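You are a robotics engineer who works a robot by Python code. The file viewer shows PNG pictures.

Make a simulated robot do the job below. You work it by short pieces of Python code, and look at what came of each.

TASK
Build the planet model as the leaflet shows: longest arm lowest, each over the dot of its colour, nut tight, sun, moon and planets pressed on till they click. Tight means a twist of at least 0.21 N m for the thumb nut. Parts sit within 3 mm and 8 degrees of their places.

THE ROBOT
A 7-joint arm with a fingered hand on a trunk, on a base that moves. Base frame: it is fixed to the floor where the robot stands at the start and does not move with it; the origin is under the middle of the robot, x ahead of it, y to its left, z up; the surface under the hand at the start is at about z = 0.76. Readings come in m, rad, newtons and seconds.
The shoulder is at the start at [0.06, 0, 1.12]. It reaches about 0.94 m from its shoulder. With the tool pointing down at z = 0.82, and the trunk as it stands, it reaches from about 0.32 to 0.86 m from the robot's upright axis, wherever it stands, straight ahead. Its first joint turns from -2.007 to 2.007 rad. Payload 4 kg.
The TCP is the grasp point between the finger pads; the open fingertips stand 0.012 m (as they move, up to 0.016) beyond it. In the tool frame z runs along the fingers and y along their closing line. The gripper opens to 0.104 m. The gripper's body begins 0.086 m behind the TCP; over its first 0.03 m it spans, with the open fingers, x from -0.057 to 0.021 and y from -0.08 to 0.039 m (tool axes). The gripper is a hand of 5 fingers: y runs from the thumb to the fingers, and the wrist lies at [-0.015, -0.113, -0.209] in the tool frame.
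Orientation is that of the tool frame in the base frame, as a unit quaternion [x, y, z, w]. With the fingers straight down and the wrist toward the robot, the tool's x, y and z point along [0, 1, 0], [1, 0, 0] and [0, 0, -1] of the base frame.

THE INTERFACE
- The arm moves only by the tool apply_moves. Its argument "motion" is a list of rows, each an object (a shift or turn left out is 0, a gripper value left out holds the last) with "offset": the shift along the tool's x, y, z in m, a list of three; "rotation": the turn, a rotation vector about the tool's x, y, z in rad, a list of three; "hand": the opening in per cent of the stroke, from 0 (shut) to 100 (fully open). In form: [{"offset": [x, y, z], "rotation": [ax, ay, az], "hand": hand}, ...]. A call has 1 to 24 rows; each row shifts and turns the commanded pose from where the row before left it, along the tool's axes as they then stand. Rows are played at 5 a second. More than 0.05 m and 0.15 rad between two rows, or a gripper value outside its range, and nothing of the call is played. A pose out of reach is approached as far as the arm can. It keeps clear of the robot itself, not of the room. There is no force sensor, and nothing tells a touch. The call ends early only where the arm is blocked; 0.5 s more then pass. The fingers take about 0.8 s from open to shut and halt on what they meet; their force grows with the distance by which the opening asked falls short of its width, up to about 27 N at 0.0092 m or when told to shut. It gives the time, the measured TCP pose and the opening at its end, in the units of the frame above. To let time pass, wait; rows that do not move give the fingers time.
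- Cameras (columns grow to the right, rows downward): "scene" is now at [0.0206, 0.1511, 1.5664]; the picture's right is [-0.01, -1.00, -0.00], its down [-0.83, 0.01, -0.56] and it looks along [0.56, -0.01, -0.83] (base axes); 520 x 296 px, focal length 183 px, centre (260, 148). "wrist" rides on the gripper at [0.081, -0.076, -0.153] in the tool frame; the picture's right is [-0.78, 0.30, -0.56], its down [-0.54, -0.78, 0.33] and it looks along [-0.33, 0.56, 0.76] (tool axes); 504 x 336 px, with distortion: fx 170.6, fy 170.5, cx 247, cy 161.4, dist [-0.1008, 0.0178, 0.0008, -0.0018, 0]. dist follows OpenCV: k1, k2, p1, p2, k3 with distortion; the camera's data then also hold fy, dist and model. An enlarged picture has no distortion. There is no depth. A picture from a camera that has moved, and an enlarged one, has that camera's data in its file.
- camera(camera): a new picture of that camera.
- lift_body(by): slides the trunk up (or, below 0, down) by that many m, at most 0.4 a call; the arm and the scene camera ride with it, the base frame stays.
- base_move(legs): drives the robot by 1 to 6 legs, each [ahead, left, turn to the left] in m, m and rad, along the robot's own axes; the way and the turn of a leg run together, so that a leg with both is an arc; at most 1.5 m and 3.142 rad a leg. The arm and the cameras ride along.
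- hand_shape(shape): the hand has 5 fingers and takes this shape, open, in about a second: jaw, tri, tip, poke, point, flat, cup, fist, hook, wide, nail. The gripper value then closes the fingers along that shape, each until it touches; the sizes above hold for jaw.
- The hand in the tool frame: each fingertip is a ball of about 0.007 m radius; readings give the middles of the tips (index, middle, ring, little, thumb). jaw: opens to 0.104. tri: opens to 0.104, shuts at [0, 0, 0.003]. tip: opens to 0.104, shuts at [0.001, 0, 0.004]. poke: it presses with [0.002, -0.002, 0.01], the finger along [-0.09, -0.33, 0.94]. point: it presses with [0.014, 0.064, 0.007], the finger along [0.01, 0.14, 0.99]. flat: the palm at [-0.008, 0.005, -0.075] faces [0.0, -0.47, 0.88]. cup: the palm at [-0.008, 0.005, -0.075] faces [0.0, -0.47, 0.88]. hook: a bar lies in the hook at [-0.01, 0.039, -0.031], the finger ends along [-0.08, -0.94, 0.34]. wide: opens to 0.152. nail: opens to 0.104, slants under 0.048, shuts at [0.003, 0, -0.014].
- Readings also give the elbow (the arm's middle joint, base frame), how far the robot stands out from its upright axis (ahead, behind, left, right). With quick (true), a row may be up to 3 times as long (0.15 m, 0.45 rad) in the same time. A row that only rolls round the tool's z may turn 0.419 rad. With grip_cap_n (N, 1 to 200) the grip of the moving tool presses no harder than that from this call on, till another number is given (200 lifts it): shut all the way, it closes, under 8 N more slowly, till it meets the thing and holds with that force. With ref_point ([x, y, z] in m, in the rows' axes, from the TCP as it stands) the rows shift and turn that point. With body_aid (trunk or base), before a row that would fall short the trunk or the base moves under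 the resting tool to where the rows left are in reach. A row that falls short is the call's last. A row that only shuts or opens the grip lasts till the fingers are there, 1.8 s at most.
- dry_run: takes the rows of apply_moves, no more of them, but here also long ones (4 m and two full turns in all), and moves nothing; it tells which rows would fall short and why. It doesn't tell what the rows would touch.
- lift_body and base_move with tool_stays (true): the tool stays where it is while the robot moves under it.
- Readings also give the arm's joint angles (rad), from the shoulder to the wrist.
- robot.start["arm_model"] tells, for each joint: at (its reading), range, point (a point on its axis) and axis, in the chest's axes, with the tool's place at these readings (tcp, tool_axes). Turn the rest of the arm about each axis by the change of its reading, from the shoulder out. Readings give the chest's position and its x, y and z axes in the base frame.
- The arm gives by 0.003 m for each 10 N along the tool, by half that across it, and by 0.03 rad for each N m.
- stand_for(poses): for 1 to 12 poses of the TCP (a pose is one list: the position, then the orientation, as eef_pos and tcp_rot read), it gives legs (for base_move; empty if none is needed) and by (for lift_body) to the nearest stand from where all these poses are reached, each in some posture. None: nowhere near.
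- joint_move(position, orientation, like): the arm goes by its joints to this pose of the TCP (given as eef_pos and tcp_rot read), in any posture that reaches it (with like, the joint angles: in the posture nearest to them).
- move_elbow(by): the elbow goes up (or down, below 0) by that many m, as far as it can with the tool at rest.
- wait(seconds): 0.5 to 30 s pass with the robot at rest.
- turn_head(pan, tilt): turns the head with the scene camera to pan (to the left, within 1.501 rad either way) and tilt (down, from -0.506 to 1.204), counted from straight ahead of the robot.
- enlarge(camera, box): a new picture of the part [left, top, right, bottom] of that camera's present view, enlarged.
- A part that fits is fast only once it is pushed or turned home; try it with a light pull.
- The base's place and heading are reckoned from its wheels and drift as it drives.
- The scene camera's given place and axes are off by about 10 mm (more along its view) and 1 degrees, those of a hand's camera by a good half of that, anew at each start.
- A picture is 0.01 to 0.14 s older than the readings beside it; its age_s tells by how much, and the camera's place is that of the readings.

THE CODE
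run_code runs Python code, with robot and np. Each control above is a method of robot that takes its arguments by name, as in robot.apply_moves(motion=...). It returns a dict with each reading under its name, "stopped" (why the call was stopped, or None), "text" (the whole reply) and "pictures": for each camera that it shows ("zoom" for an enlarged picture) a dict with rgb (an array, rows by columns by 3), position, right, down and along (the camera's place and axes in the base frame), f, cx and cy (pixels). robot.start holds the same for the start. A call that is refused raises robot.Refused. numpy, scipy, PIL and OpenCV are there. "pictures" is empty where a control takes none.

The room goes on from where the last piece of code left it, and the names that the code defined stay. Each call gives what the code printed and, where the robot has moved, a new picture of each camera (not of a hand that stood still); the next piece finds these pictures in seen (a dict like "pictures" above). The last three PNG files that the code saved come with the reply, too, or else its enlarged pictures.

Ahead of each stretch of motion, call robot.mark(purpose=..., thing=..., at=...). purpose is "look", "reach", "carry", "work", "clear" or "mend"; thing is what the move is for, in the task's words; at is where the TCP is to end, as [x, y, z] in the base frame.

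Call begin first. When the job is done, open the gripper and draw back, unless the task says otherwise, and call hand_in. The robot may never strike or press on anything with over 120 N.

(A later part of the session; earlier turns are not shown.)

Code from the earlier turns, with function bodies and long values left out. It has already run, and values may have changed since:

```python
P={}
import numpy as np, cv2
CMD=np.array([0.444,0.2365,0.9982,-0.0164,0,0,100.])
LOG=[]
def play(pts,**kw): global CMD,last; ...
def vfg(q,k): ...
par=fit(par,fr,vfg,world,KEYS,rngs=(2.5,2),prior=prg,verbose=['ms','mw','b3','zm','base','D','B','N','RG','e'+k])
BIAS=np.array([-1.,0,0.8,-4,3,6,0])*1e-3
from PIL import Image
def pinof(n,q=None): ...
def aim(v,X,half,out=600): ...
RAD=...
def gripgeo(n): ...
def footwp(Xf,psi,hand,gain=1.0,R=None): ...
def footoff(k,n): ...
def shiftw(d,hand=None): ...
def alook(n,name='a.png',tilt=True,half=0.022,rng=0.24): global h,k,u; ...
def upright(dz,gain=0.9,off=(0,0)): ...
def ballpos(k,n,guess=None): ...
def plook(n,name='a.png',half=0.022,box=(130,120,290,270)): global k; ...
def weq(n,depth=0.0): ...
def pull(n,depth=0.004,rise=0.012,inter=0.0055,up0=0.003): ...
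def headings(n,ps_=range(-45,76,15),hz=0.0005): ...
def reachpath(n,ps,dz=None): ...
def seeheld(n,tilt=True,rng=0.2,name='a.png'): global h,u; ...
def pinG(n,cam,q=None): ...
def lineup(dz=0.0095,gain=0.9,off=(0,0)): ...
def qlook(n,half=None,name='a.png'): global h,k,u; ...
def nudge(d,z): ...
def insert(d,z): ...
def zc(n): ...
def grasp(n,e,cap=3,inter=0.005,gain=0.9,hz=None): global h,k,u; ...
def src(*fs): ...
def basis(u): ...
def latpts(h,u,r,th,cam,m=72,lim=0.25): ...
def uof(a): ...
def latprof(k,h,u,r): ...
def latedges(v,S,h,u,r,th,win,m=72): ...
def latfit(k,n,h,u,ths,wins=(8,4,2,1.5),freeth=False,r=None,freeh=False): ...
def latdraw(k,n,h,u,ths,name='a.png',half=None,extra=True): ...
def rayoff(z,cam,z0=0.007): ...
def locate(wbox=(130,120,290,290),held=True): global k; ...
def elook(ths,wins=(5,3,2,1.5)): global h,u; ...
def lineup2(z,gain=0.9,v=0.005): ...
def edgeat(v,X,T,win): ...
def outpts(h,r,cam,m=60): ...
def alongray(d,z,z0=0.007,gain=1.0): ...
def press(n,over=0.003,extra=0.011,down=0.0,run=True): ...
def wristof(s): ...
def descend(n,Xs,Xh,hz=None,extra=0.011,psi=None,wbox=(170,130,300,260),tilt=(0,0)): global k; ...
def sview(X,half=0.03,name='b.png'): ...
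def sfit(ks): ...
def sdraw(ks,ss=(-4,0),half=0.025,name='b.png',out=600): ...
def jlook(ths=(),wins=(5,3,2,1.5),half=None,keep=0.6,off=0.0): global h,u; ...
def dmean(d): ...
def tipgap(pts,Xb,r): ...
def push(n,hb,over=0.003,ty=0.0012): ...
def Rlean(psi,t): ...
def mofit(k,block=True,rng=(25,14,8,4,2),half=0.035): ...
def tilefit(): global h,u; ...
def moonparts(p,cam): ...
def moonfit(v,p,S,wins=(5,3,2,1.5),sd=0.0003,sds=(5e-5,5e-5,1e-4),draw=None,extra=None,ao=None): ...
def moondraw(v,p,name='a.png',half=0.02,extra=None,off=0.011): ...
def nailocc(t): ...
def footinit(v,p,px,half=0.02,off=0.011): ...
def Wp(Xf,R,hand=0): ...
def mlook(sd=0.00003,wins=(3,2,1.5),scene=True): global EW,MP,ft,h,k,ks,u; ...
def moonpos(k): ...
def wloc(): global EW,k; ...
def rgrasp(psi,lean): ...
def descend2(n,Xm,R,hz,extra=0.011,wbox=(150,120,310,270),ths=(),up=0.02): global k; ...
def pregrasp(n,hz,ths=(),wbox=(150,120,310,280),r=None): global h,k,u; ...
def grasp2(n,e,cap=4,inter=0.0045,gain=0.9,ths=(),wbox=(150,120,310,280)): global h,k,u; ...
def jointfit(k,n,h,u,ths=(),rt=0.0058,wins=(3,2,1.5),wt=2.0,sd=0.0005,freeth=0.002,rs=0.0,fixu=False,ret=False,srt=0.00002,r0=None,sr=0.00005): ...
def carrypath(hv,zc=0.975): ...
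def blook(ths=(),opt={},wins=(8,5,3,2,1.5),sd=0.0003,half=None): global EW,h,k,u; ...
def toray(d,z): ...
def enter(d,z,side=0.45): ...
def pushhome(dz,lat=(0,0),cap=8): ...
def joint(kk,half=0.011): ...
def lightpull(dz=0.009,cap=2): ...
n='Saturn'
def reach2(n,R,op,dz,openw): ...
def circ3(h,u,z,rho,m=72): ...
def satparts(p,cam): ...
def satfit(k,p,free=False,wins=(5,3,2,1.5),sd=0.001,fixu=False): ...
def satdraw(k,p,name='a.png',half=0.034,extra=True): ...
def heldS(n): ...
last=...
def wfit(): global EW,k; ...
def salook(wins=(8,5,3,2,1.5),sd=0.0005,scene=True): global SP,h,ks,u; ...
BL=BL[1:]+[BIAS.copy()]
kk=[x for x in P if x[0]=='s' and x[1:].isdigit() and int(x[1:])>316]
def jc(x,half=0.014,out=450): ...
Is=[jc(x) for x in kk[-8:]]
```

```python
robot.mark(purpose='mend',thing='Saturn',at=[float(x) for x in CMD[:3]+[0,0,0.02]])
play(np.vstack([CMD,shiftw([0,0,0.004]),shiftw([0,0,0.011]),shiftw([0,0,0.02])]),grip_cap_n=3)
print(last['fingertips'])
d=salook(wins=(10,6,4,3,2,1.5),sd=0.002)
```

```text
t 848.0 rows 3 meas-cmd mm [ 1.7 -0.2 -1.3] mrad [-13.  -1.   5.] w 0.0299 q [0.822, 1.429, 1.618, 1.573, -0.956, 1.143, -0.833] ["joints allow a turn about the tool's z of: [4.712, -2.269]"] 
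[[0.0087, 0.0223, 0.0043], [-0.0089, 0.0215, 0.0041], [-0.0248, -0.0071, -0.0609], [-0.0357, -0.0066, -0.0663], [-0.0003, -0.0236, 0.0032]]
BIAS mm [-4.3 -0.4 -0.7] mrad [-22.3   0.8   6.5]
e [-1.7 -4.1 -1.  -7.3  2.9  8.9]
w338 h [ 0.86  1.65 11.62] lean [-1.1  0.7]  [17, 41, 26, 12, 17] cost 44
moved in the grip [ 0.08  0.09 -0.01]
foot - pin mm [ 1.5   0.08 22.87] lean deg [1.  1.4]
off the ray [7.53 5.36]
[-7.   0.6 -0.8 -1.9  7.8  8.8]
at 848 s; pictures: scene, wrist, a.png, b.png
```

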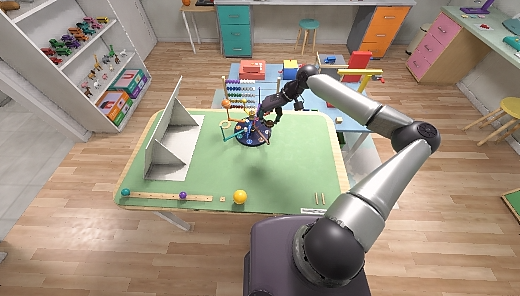

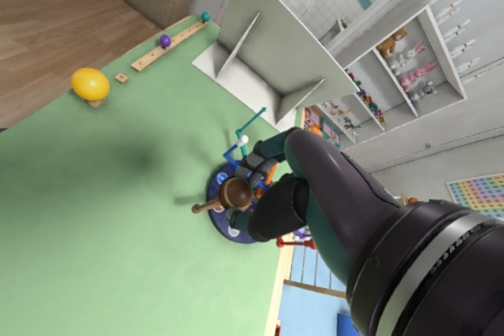

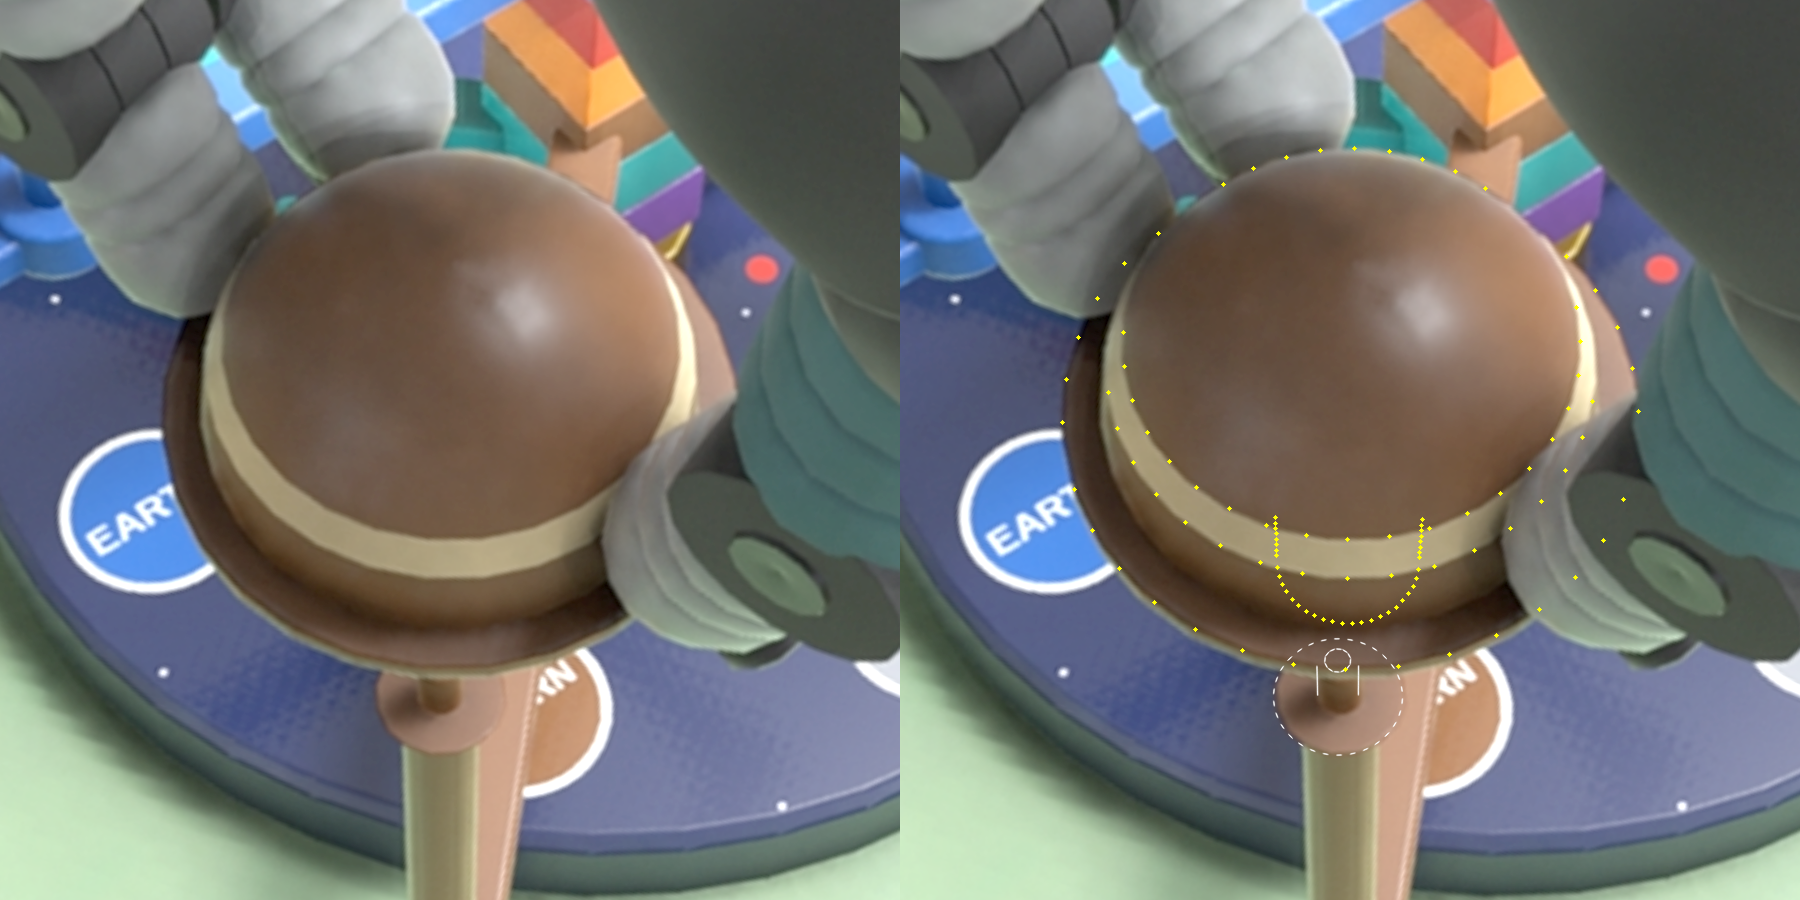

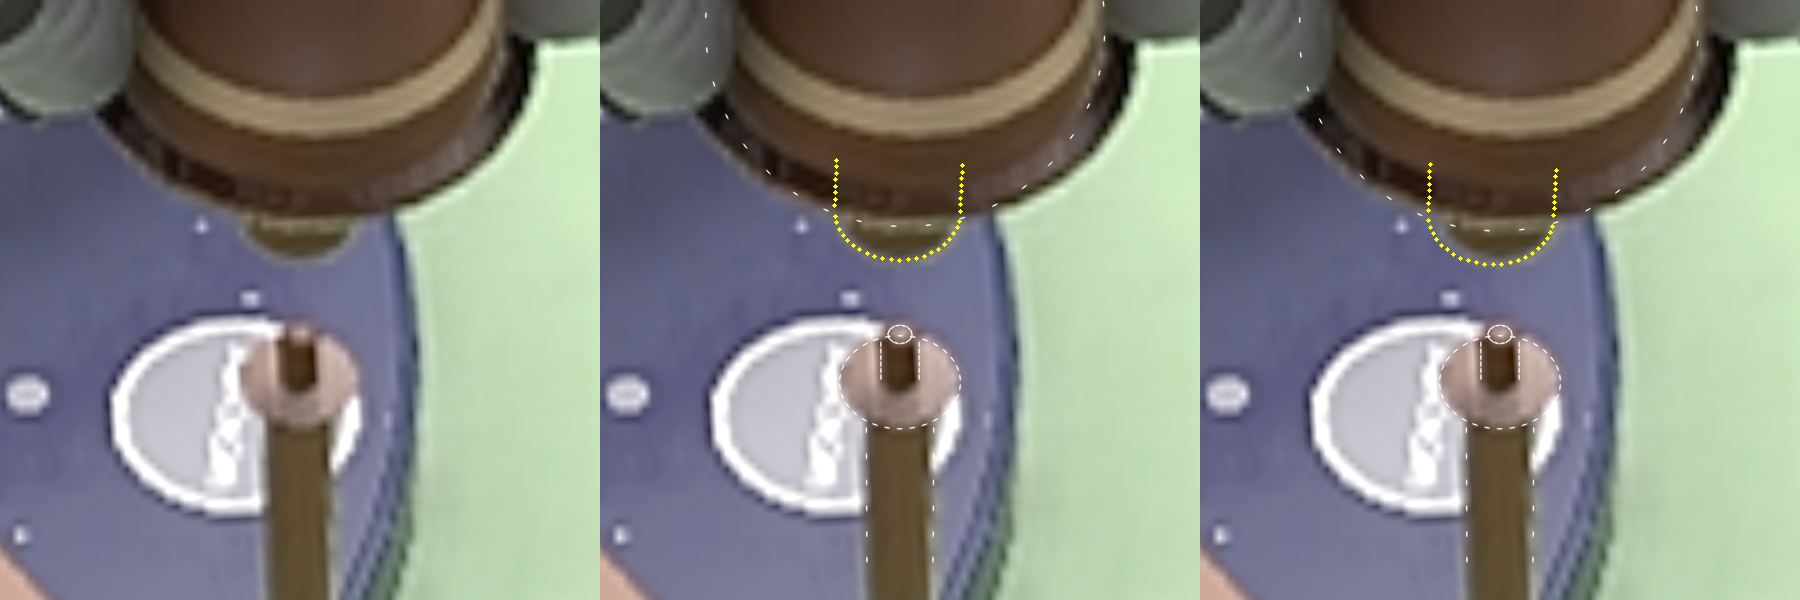

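```python
BIAS[:6]=[-0.0049,-0.0003,0.0005,-0.0224,0.0004,0.0066]
t=footwp(pinof(n)+[0.00045,0.0002,0.0085],CMD[3]+BIAS[3],CMD[6],gain=0.8);print(np.round(t-CMD,4))
robot.mark(purpose='carry',thing='Saturn',at=[float(x) for x in t[:3]-[0,0,0.0085]])
m=t.copy();m[2]+=0.006;m2=t.copy();m2[2]+=0.0018
play(np.vstack([CMD,m,m2,t]))
d=salook(wins=(6,4,3,2,1.5),sd=0.0007)
```

```text
[ 0.      0.0009 -0.0156  0.     -0.0229  0.0128  0.    ]
t 848.9 rows 3 meas-cmd mm [ 0.6  2.2 -0.6] mrad [-13.   1.   5.] w 0.0299 q [0.808, 1.447, 1.597, 1.574, -0.988, 1.138, -0.819] ["joints allow a turn about the tool's z of: [4.712, -2.269]"] 
BIAS mm [-5.2  0.6  0.1] mrad [-21.9   1.    3.1]
e [ -1.9  -4.2  -1.6 -11.2   0.9   9.4]
w340 h [ 0.81  1.67 11.69] lean [-1.2  0.6]  [15, 40, 26, 12, 20] cost 43
moved in the grip [-0.05  0.02  0.07]
foot - pin mm [0.38 1.1  7.99] lean deg [0.6 0.1]
off the ray [0.78 1.42]
[-6.9  0.5 -0.9 -2.   7.7  8.7]
at 849 s; pictures: scene, wrist, a.png, b.png
```

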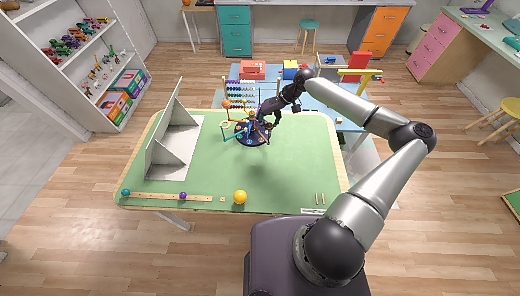

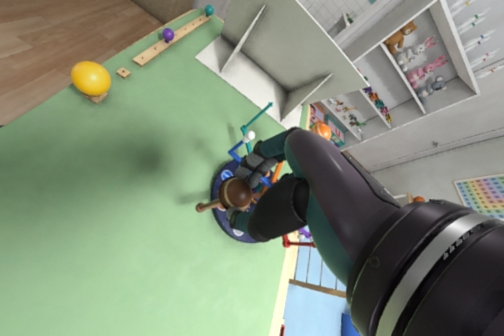

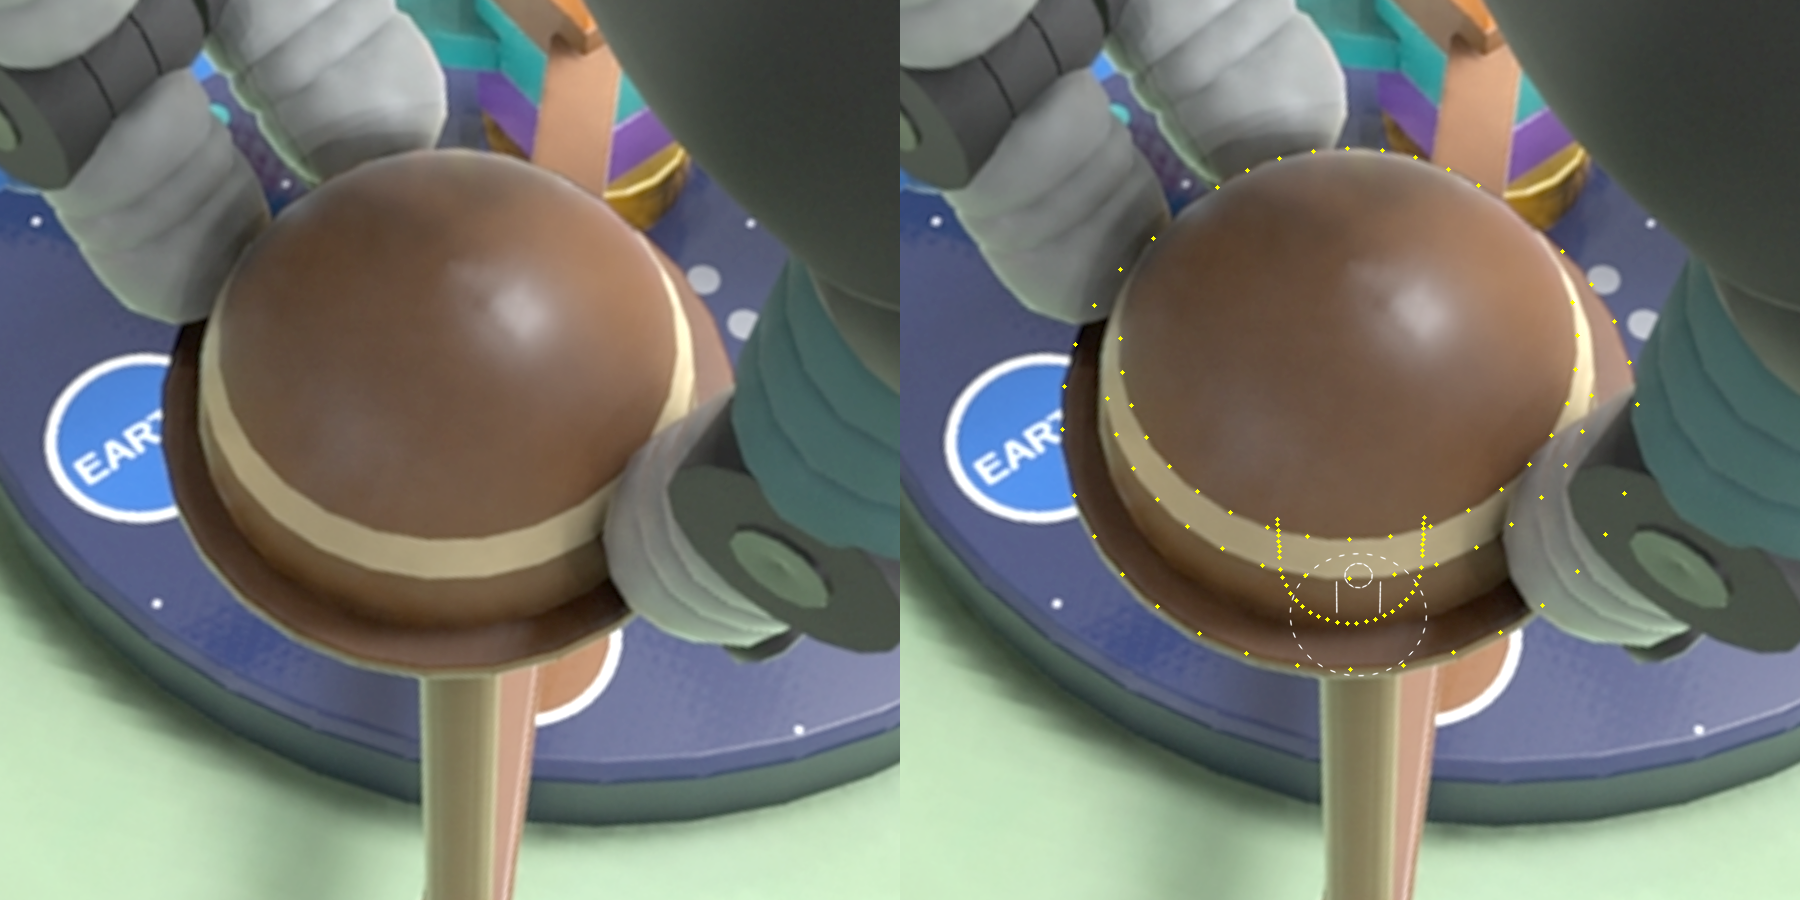

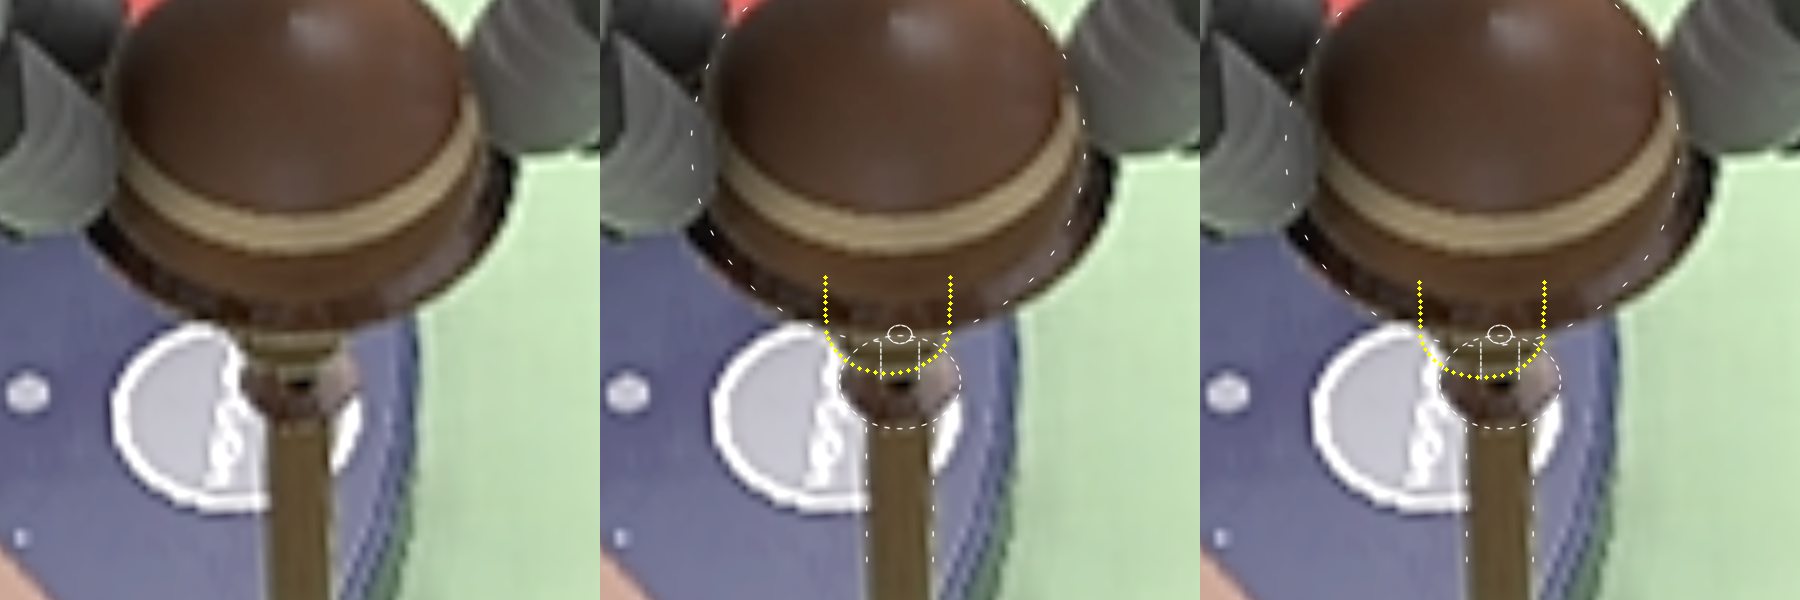

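```python
play(np.vstack([CMD,shiftw([0,-0.0007,-0.0002]),shiftw([0,-0.0006,-0.0015]),shiftw([0,-0.0005,-0.0037])]))
d=salook(wins=(6,4,3,2,1.5),sd=0.0007)
```

```text
t 850.0 rows 3 meas-cmd mm [ 1.1 -0.6 -0.5] mrad [-13.   1.   5.] w 0.0299 q [0.81, 1.45, 1.592, 1.576, -0.991, 1.133, -0.824] ["joints allow a turn about the tool's z of: [4.712, -2.269]"] 
BIAS mm [-5.2  0.2  0.5] mrad [-21.9   0.1   2.9]
e [-2.4 -3.2 -1.2 -7.3  3.1  6.9]
w342 h [ 0.77  1.71 11.77] lean [-1.2  0.6]  [16, 40, 26, 12, 19] cost 42
moved in the grip [-0.04  0.04  0.08]
foot - pin mm [0.47 0.22 4.64] lean deg [0.6 0. ]
off the ray [-0.49 -0.57]
[-7.   0.2 -0.7 -2.2  7.8  8.6]
at 850 s; pictures: scene, wrist, a.png, b.png
```

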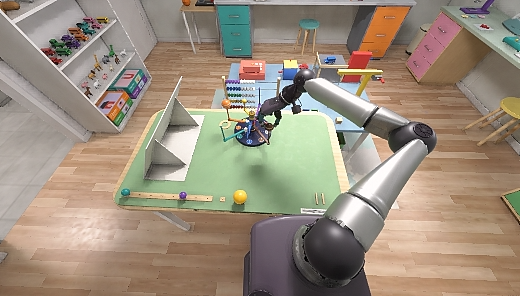

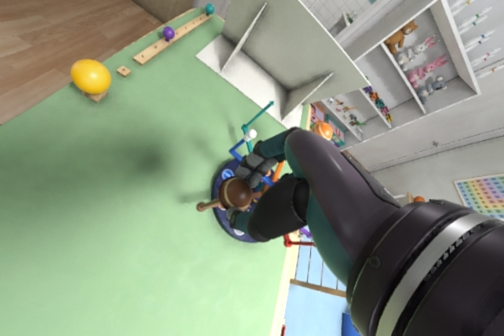

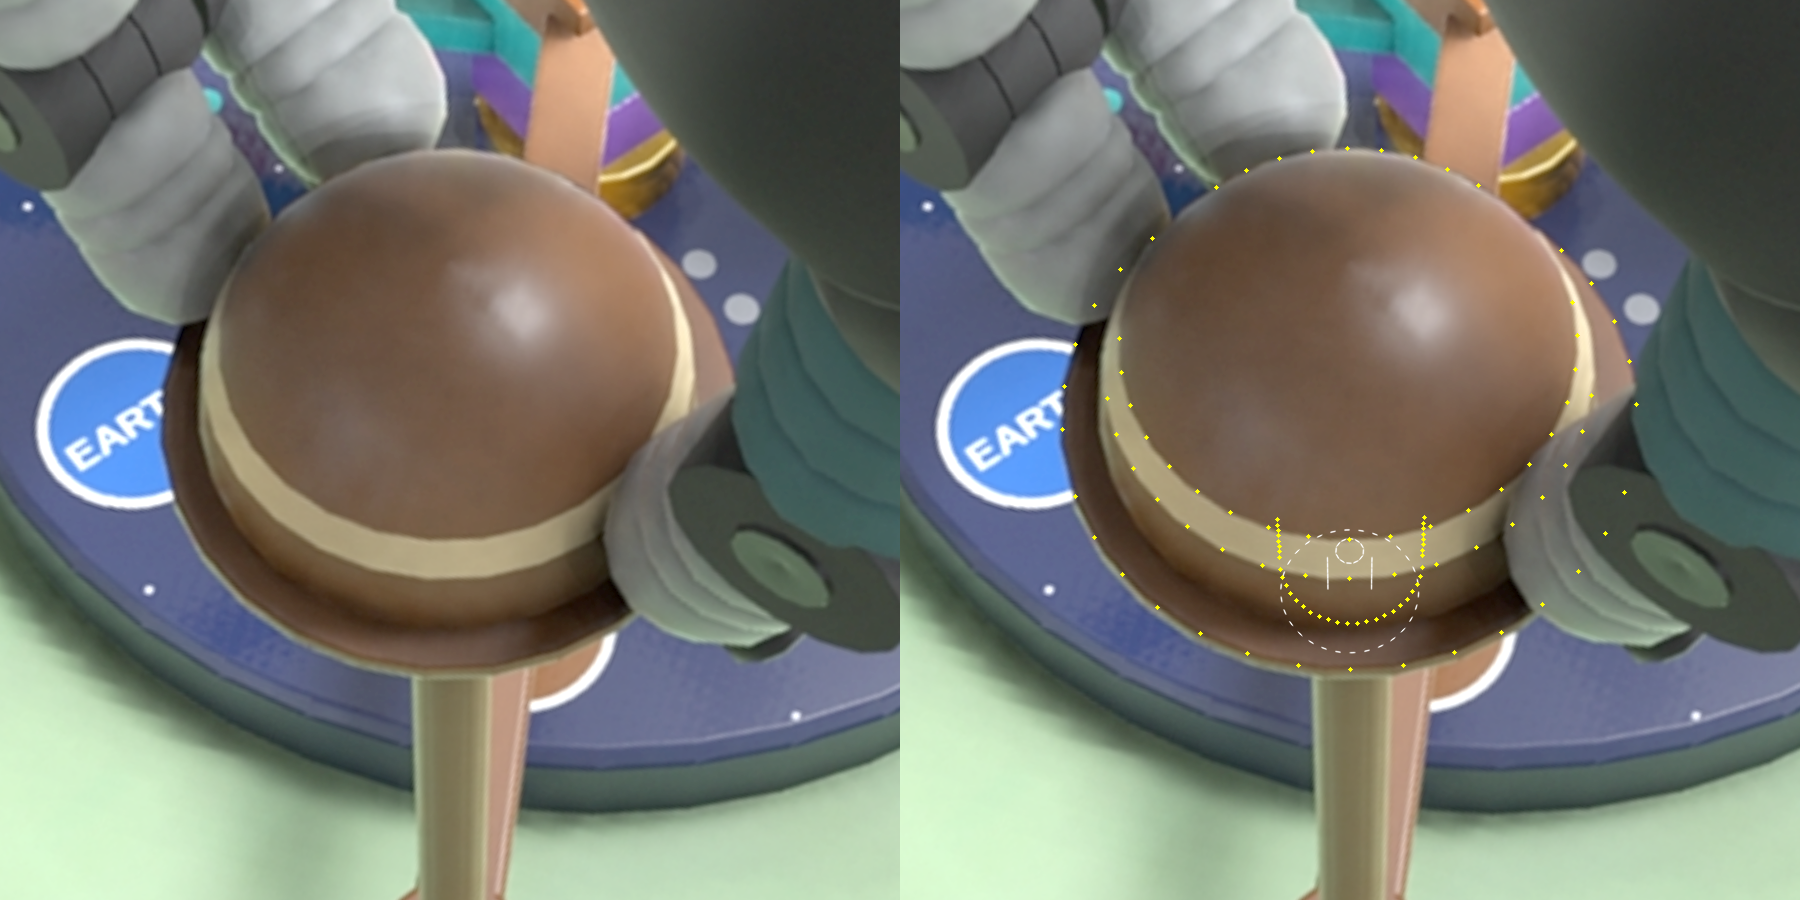

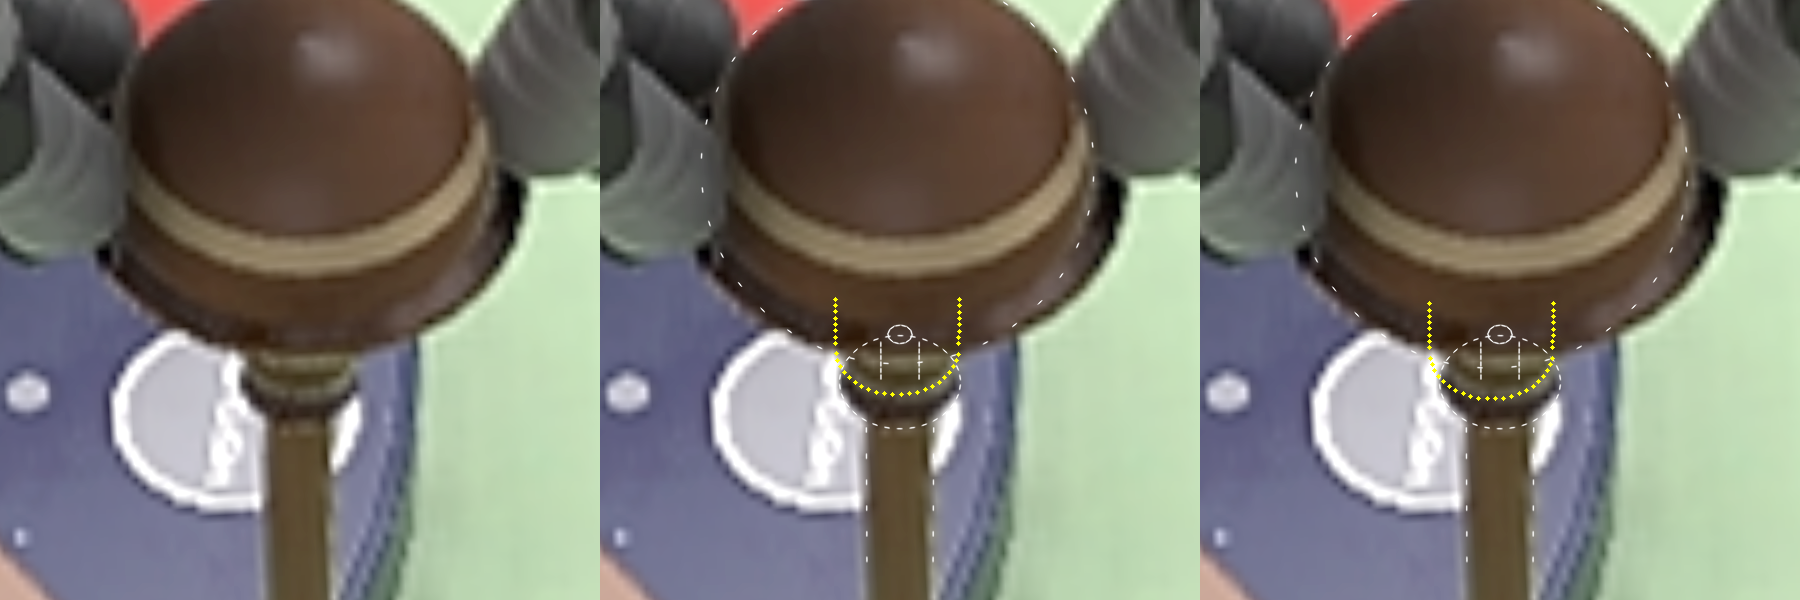

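```python
robot.mark(purpose='work',thing='Saturn',at=[float(x) for x in CMD[:3]-[0,0,0.0065]])
pushhome(0.0122,(0,0),cap=8)
print(last['fingertips'])
d=salook(wins=(10,6,4,3,2,1.5),sd=0.002)
```

```text
t 851.0 rows 4 meas-cmd mm [-0.1  1.2  5.6] mrad [-13.   6.  -1.] w 0.0298 q [0.81, 1.459, 1.58, 1.58, -0.997, 1.117, -0.829] ["joints allow a turn about the tool's z of: [4.712, -2.269]"] 
[[0.0087, 0.0223, 0.0043], [-0.0082, 0.0215, 0.003], [-0.025, -0.0051, -0.0647], [-0.037, -0.0047, -0.0695], [-0.0003, -0.0236, 0.0032]]
BIAS mm [-4.7  0.8  6.9] mrad [-22.2   2.5   0.8]
e [-0.8 -4.5 -1.5 -8.2 -0.9  9.1]
w344 h [ 0.85  1.26 10.81] lean [-0.6  0.1]  [18, 37, 26, 8, 16] cost 43
moved in the grip [ 0.08 -0.44 -0.96]
foot - pin mm [ 0.57  0.33 -0.23] lean deg [ 0.  -0.2]
off the ray [-2.47 -2.17]
[-7.  -0.9 -1.  -3.3  7.9  7.7]
at 851 s; pictures: scene, wrist, a.png, b.png
```

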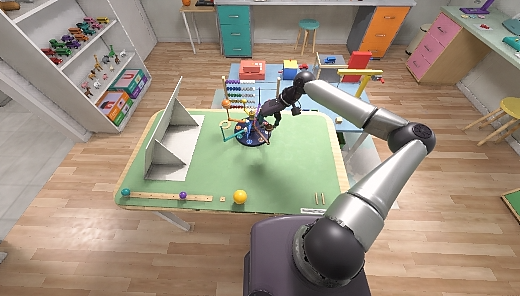

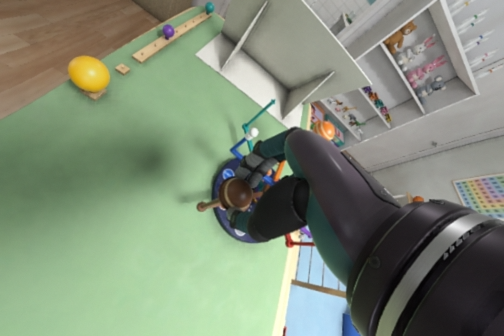

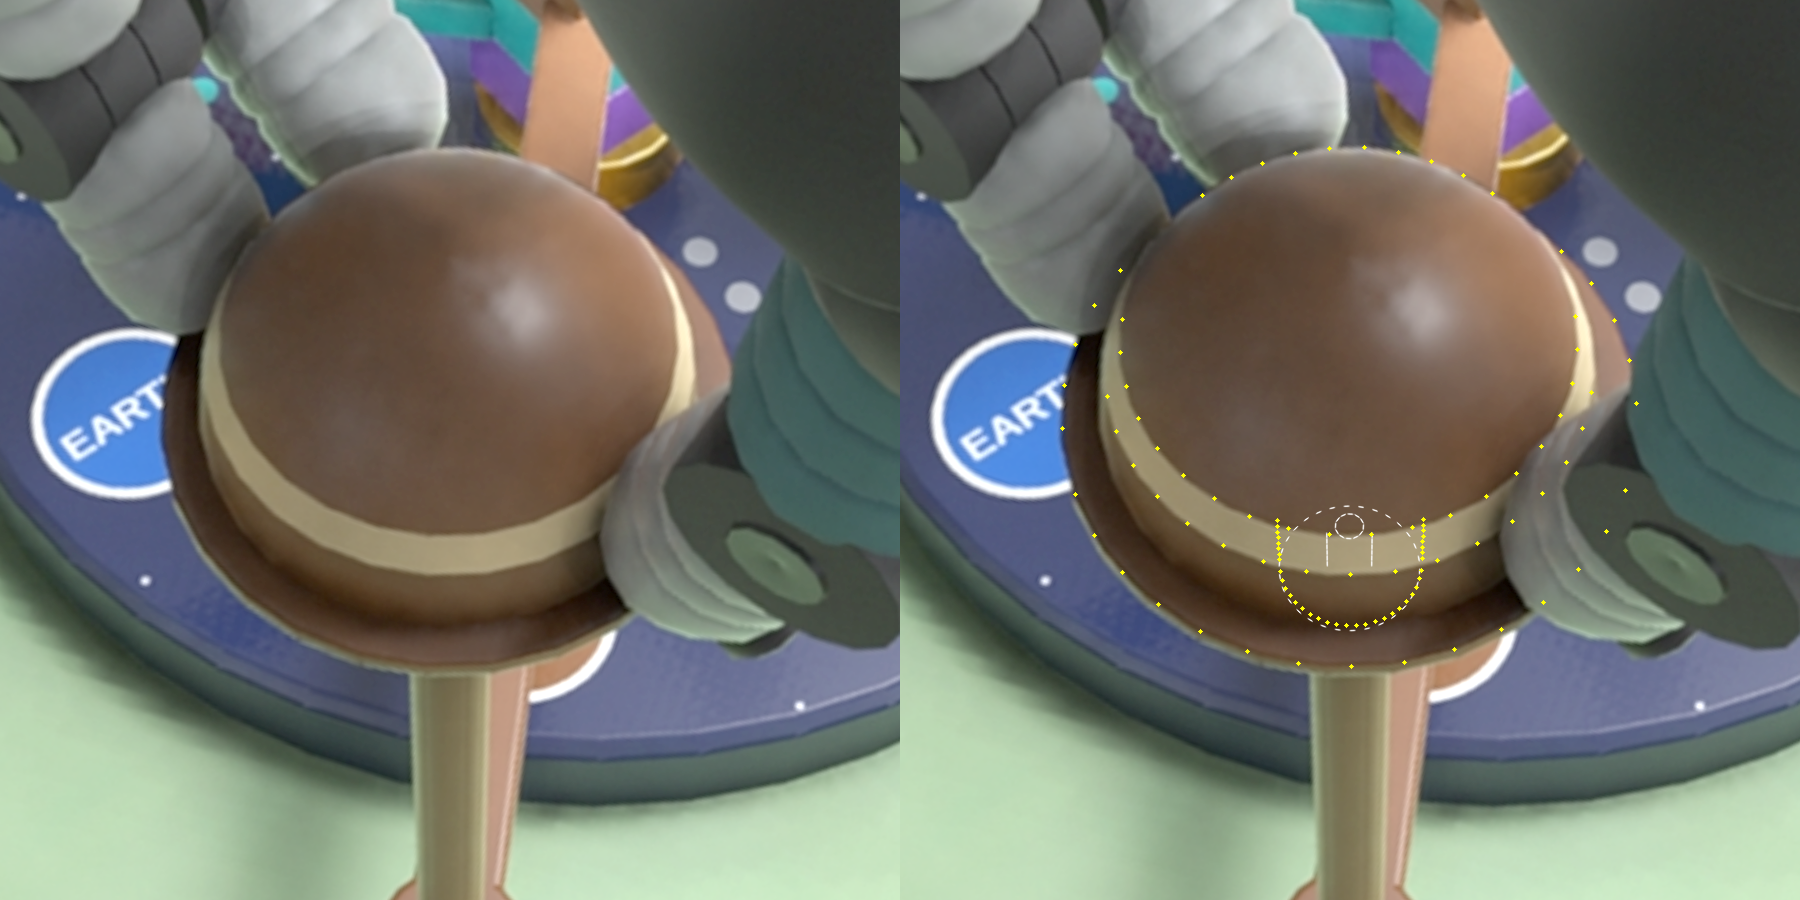

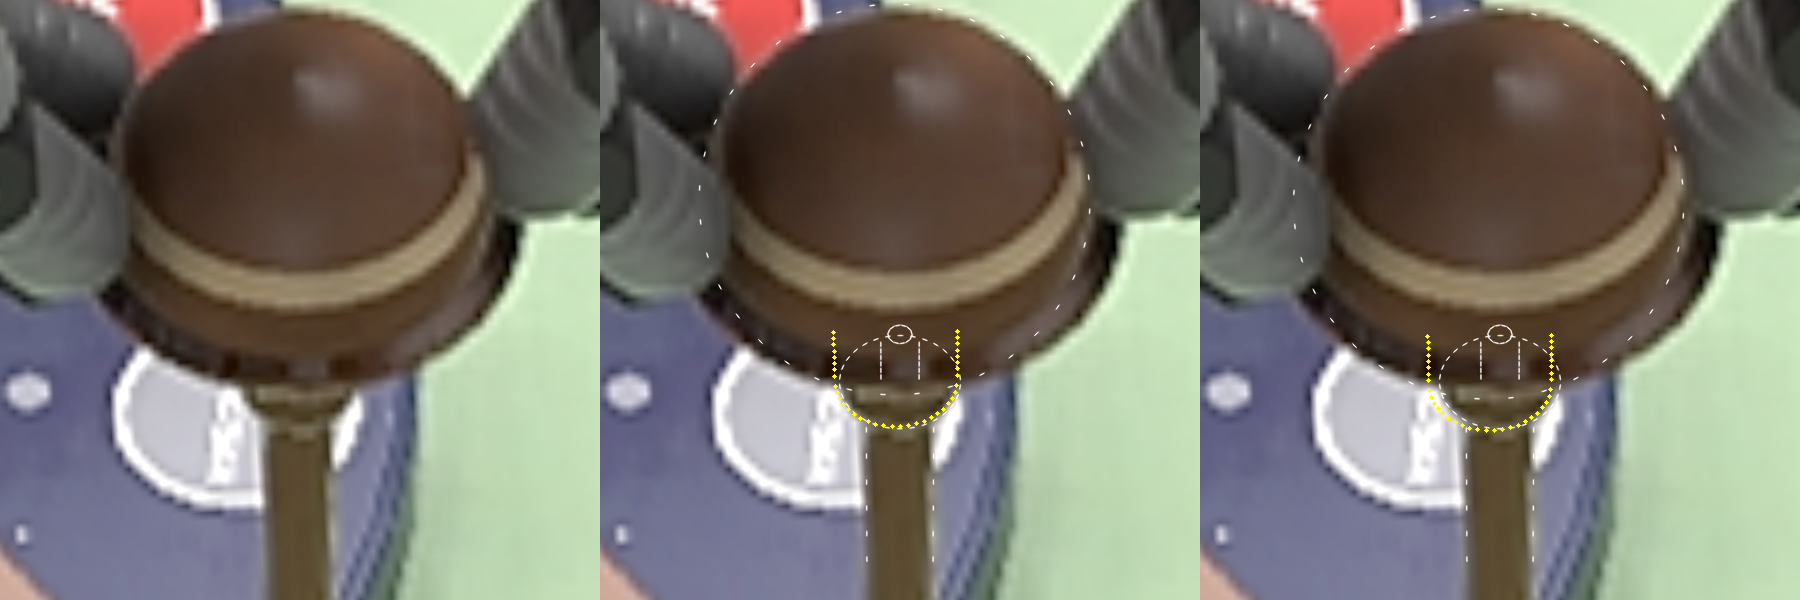

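```python
play(np.vstack([CMD,shiftw([0.0002,0,0.0025]),shiftw([0.0004,0.0002,0.005]),shiftw([0.0005,0.0003,0.0072])]),grip_cap_n=1.5)
print(last['fingertips'])
d=salook(wins=(10,6,4,3,2,1.5),sd=0.002)
```

```text
t 852.1 rows 3 meas-cmd mm [ 1.2 -0.  -0.7] mrad [-13.   1.   3.] w 0.028 q [0.808, 1.452, 1.58, 1.576, -0.99, 1.122, -0.829] ["joints allow a turn about the tool's z of: [4.712, -2.269]"] 
[[0.0087, 0.0223, 0.0043], [-0.0072, 0.0214, 0.004], [-0.0248, -0.0057, -0.06], [-0.0364, -0.0072, -0.0659], [-0.0003, -0.0236, 0.0032]]
BIAS mm [-4.9  0.2  0.7] mrad [-22.6  -0.6   3.4]
e [-2.2 -4.4 -1.8 -9.7  1.9  8.1]
w346 h [ 0.93  1.52 11.76] lean [-0.6  0.4]  [17, 39, 27, 11, 19] cost 46
moved in the grip [0.08 0.26 0.95]
foot - pin mm [ 0.73  0.26 -0.16] lean deg [-0.1 -0.2]
off the ray [-2.24 -2.19]
[-7.1 -0.7 -1.1 -3.1  7.9  8.3]
at 852 s; pictures: scene, wrist, a.png, b.png
```

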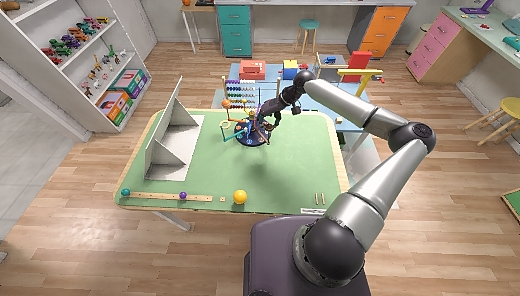

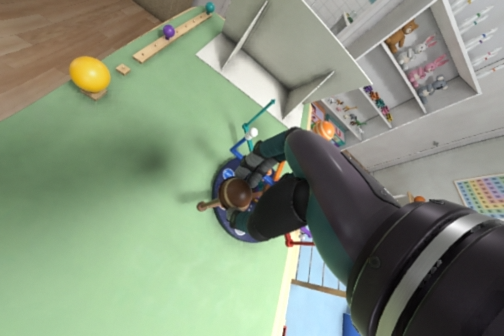

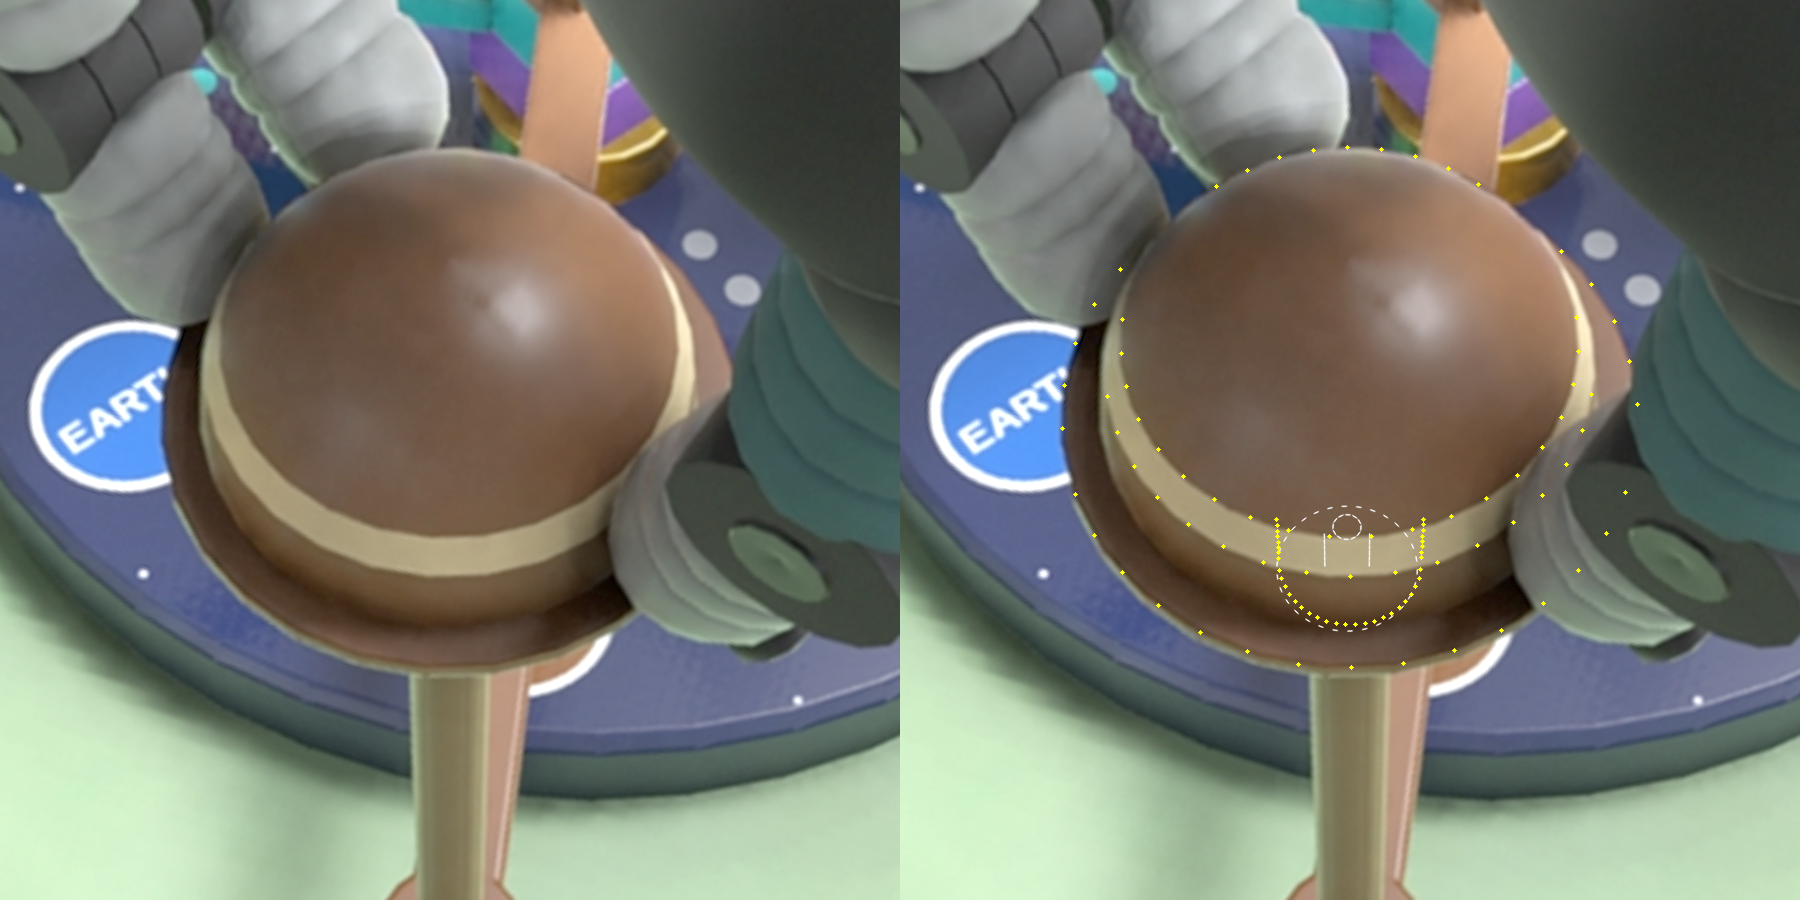

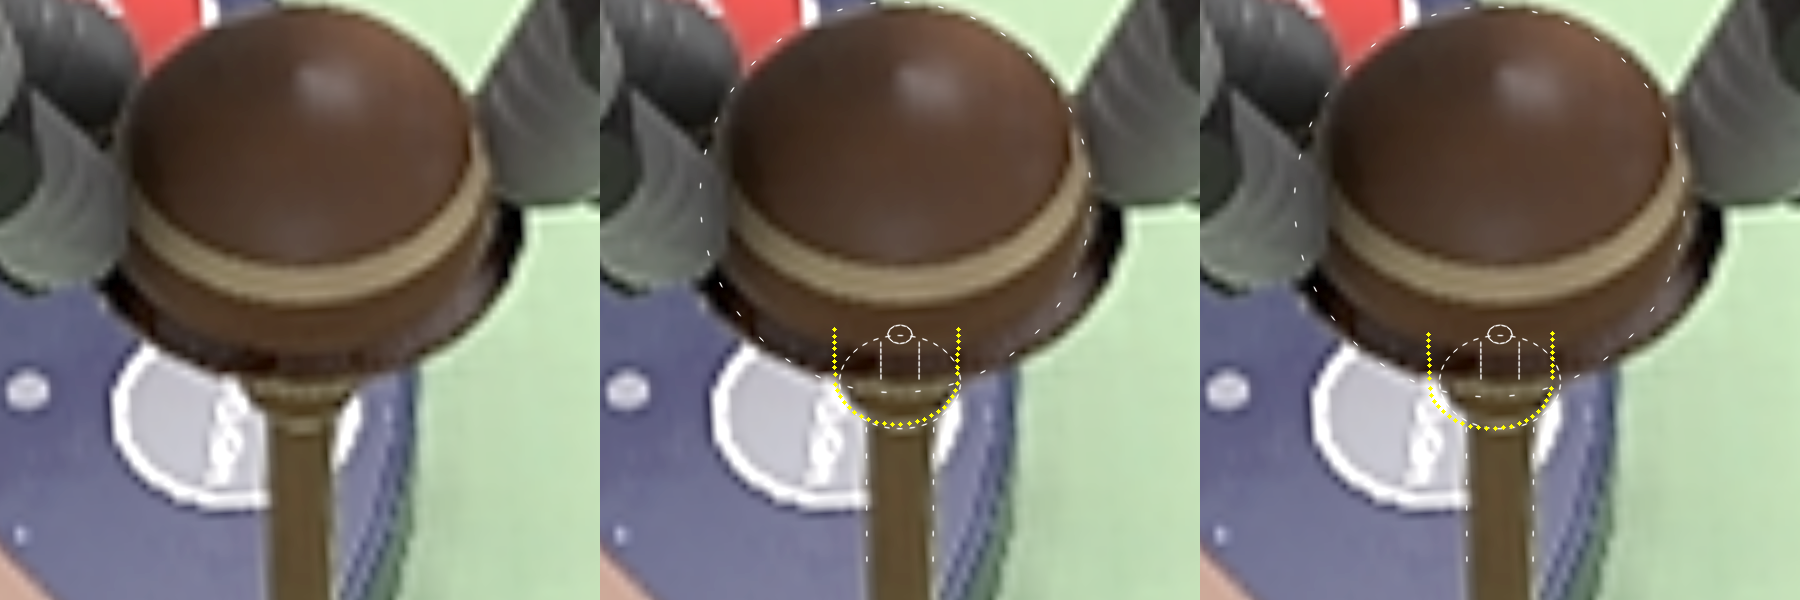

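```python
play(np.vstack([CMD,shiftw([0,0,0.0013]),shiftw([0,0,0.0027]),shiftw([0,0,0.004])]),grip_cap_n=1.5)
print(last['fingertips'])
d=salook(wins=(16,10,6,4,3,2,1.5),sd=0.003)
```

```text
t 853.0 rows 3 meas-cmd mm [ 1.5  0.4 -3.6] mrad [-13.  -1.   3.] w 0.0293 q [0.81, 1.449, 1.58, 1.574, -0.988, 1.126, -0.829] ["joints allow a turn about the tool's z of: [4.712, -2.269]"] 
[[0.0089, 0.0227, 0.0041], [-0.0083, 0.0218, 0.0051], [-0.025, -0.0072, -0.0584], [-0.0363, -0.0068, -0.0643], [-0.0003, -0.0236, 0.0032]]
BIAS mm [-4.8 -0.5 -2.5] mrad [-22.8  -2.2   3.9]
e [-2.4 -4.1 -0.4 -8.7  3.2  8.7]
w348 h [ 0.98  2.18 12.51] lean [-0.7  0.5]  [16, 39, 26, 11, 19] cost 45
moved in the grip [0.05 0.66 0.74]
foot - pin mm [ 0.86  0.18 -0.08] lean deg [-0.1 -0.1]
off the ray [-2.06 -2.24]
[-7.3 -0.3 -1.  -2.7  8.1  8.5]
at 853 s; pictures: scene, wrist, a.png, b.png
```

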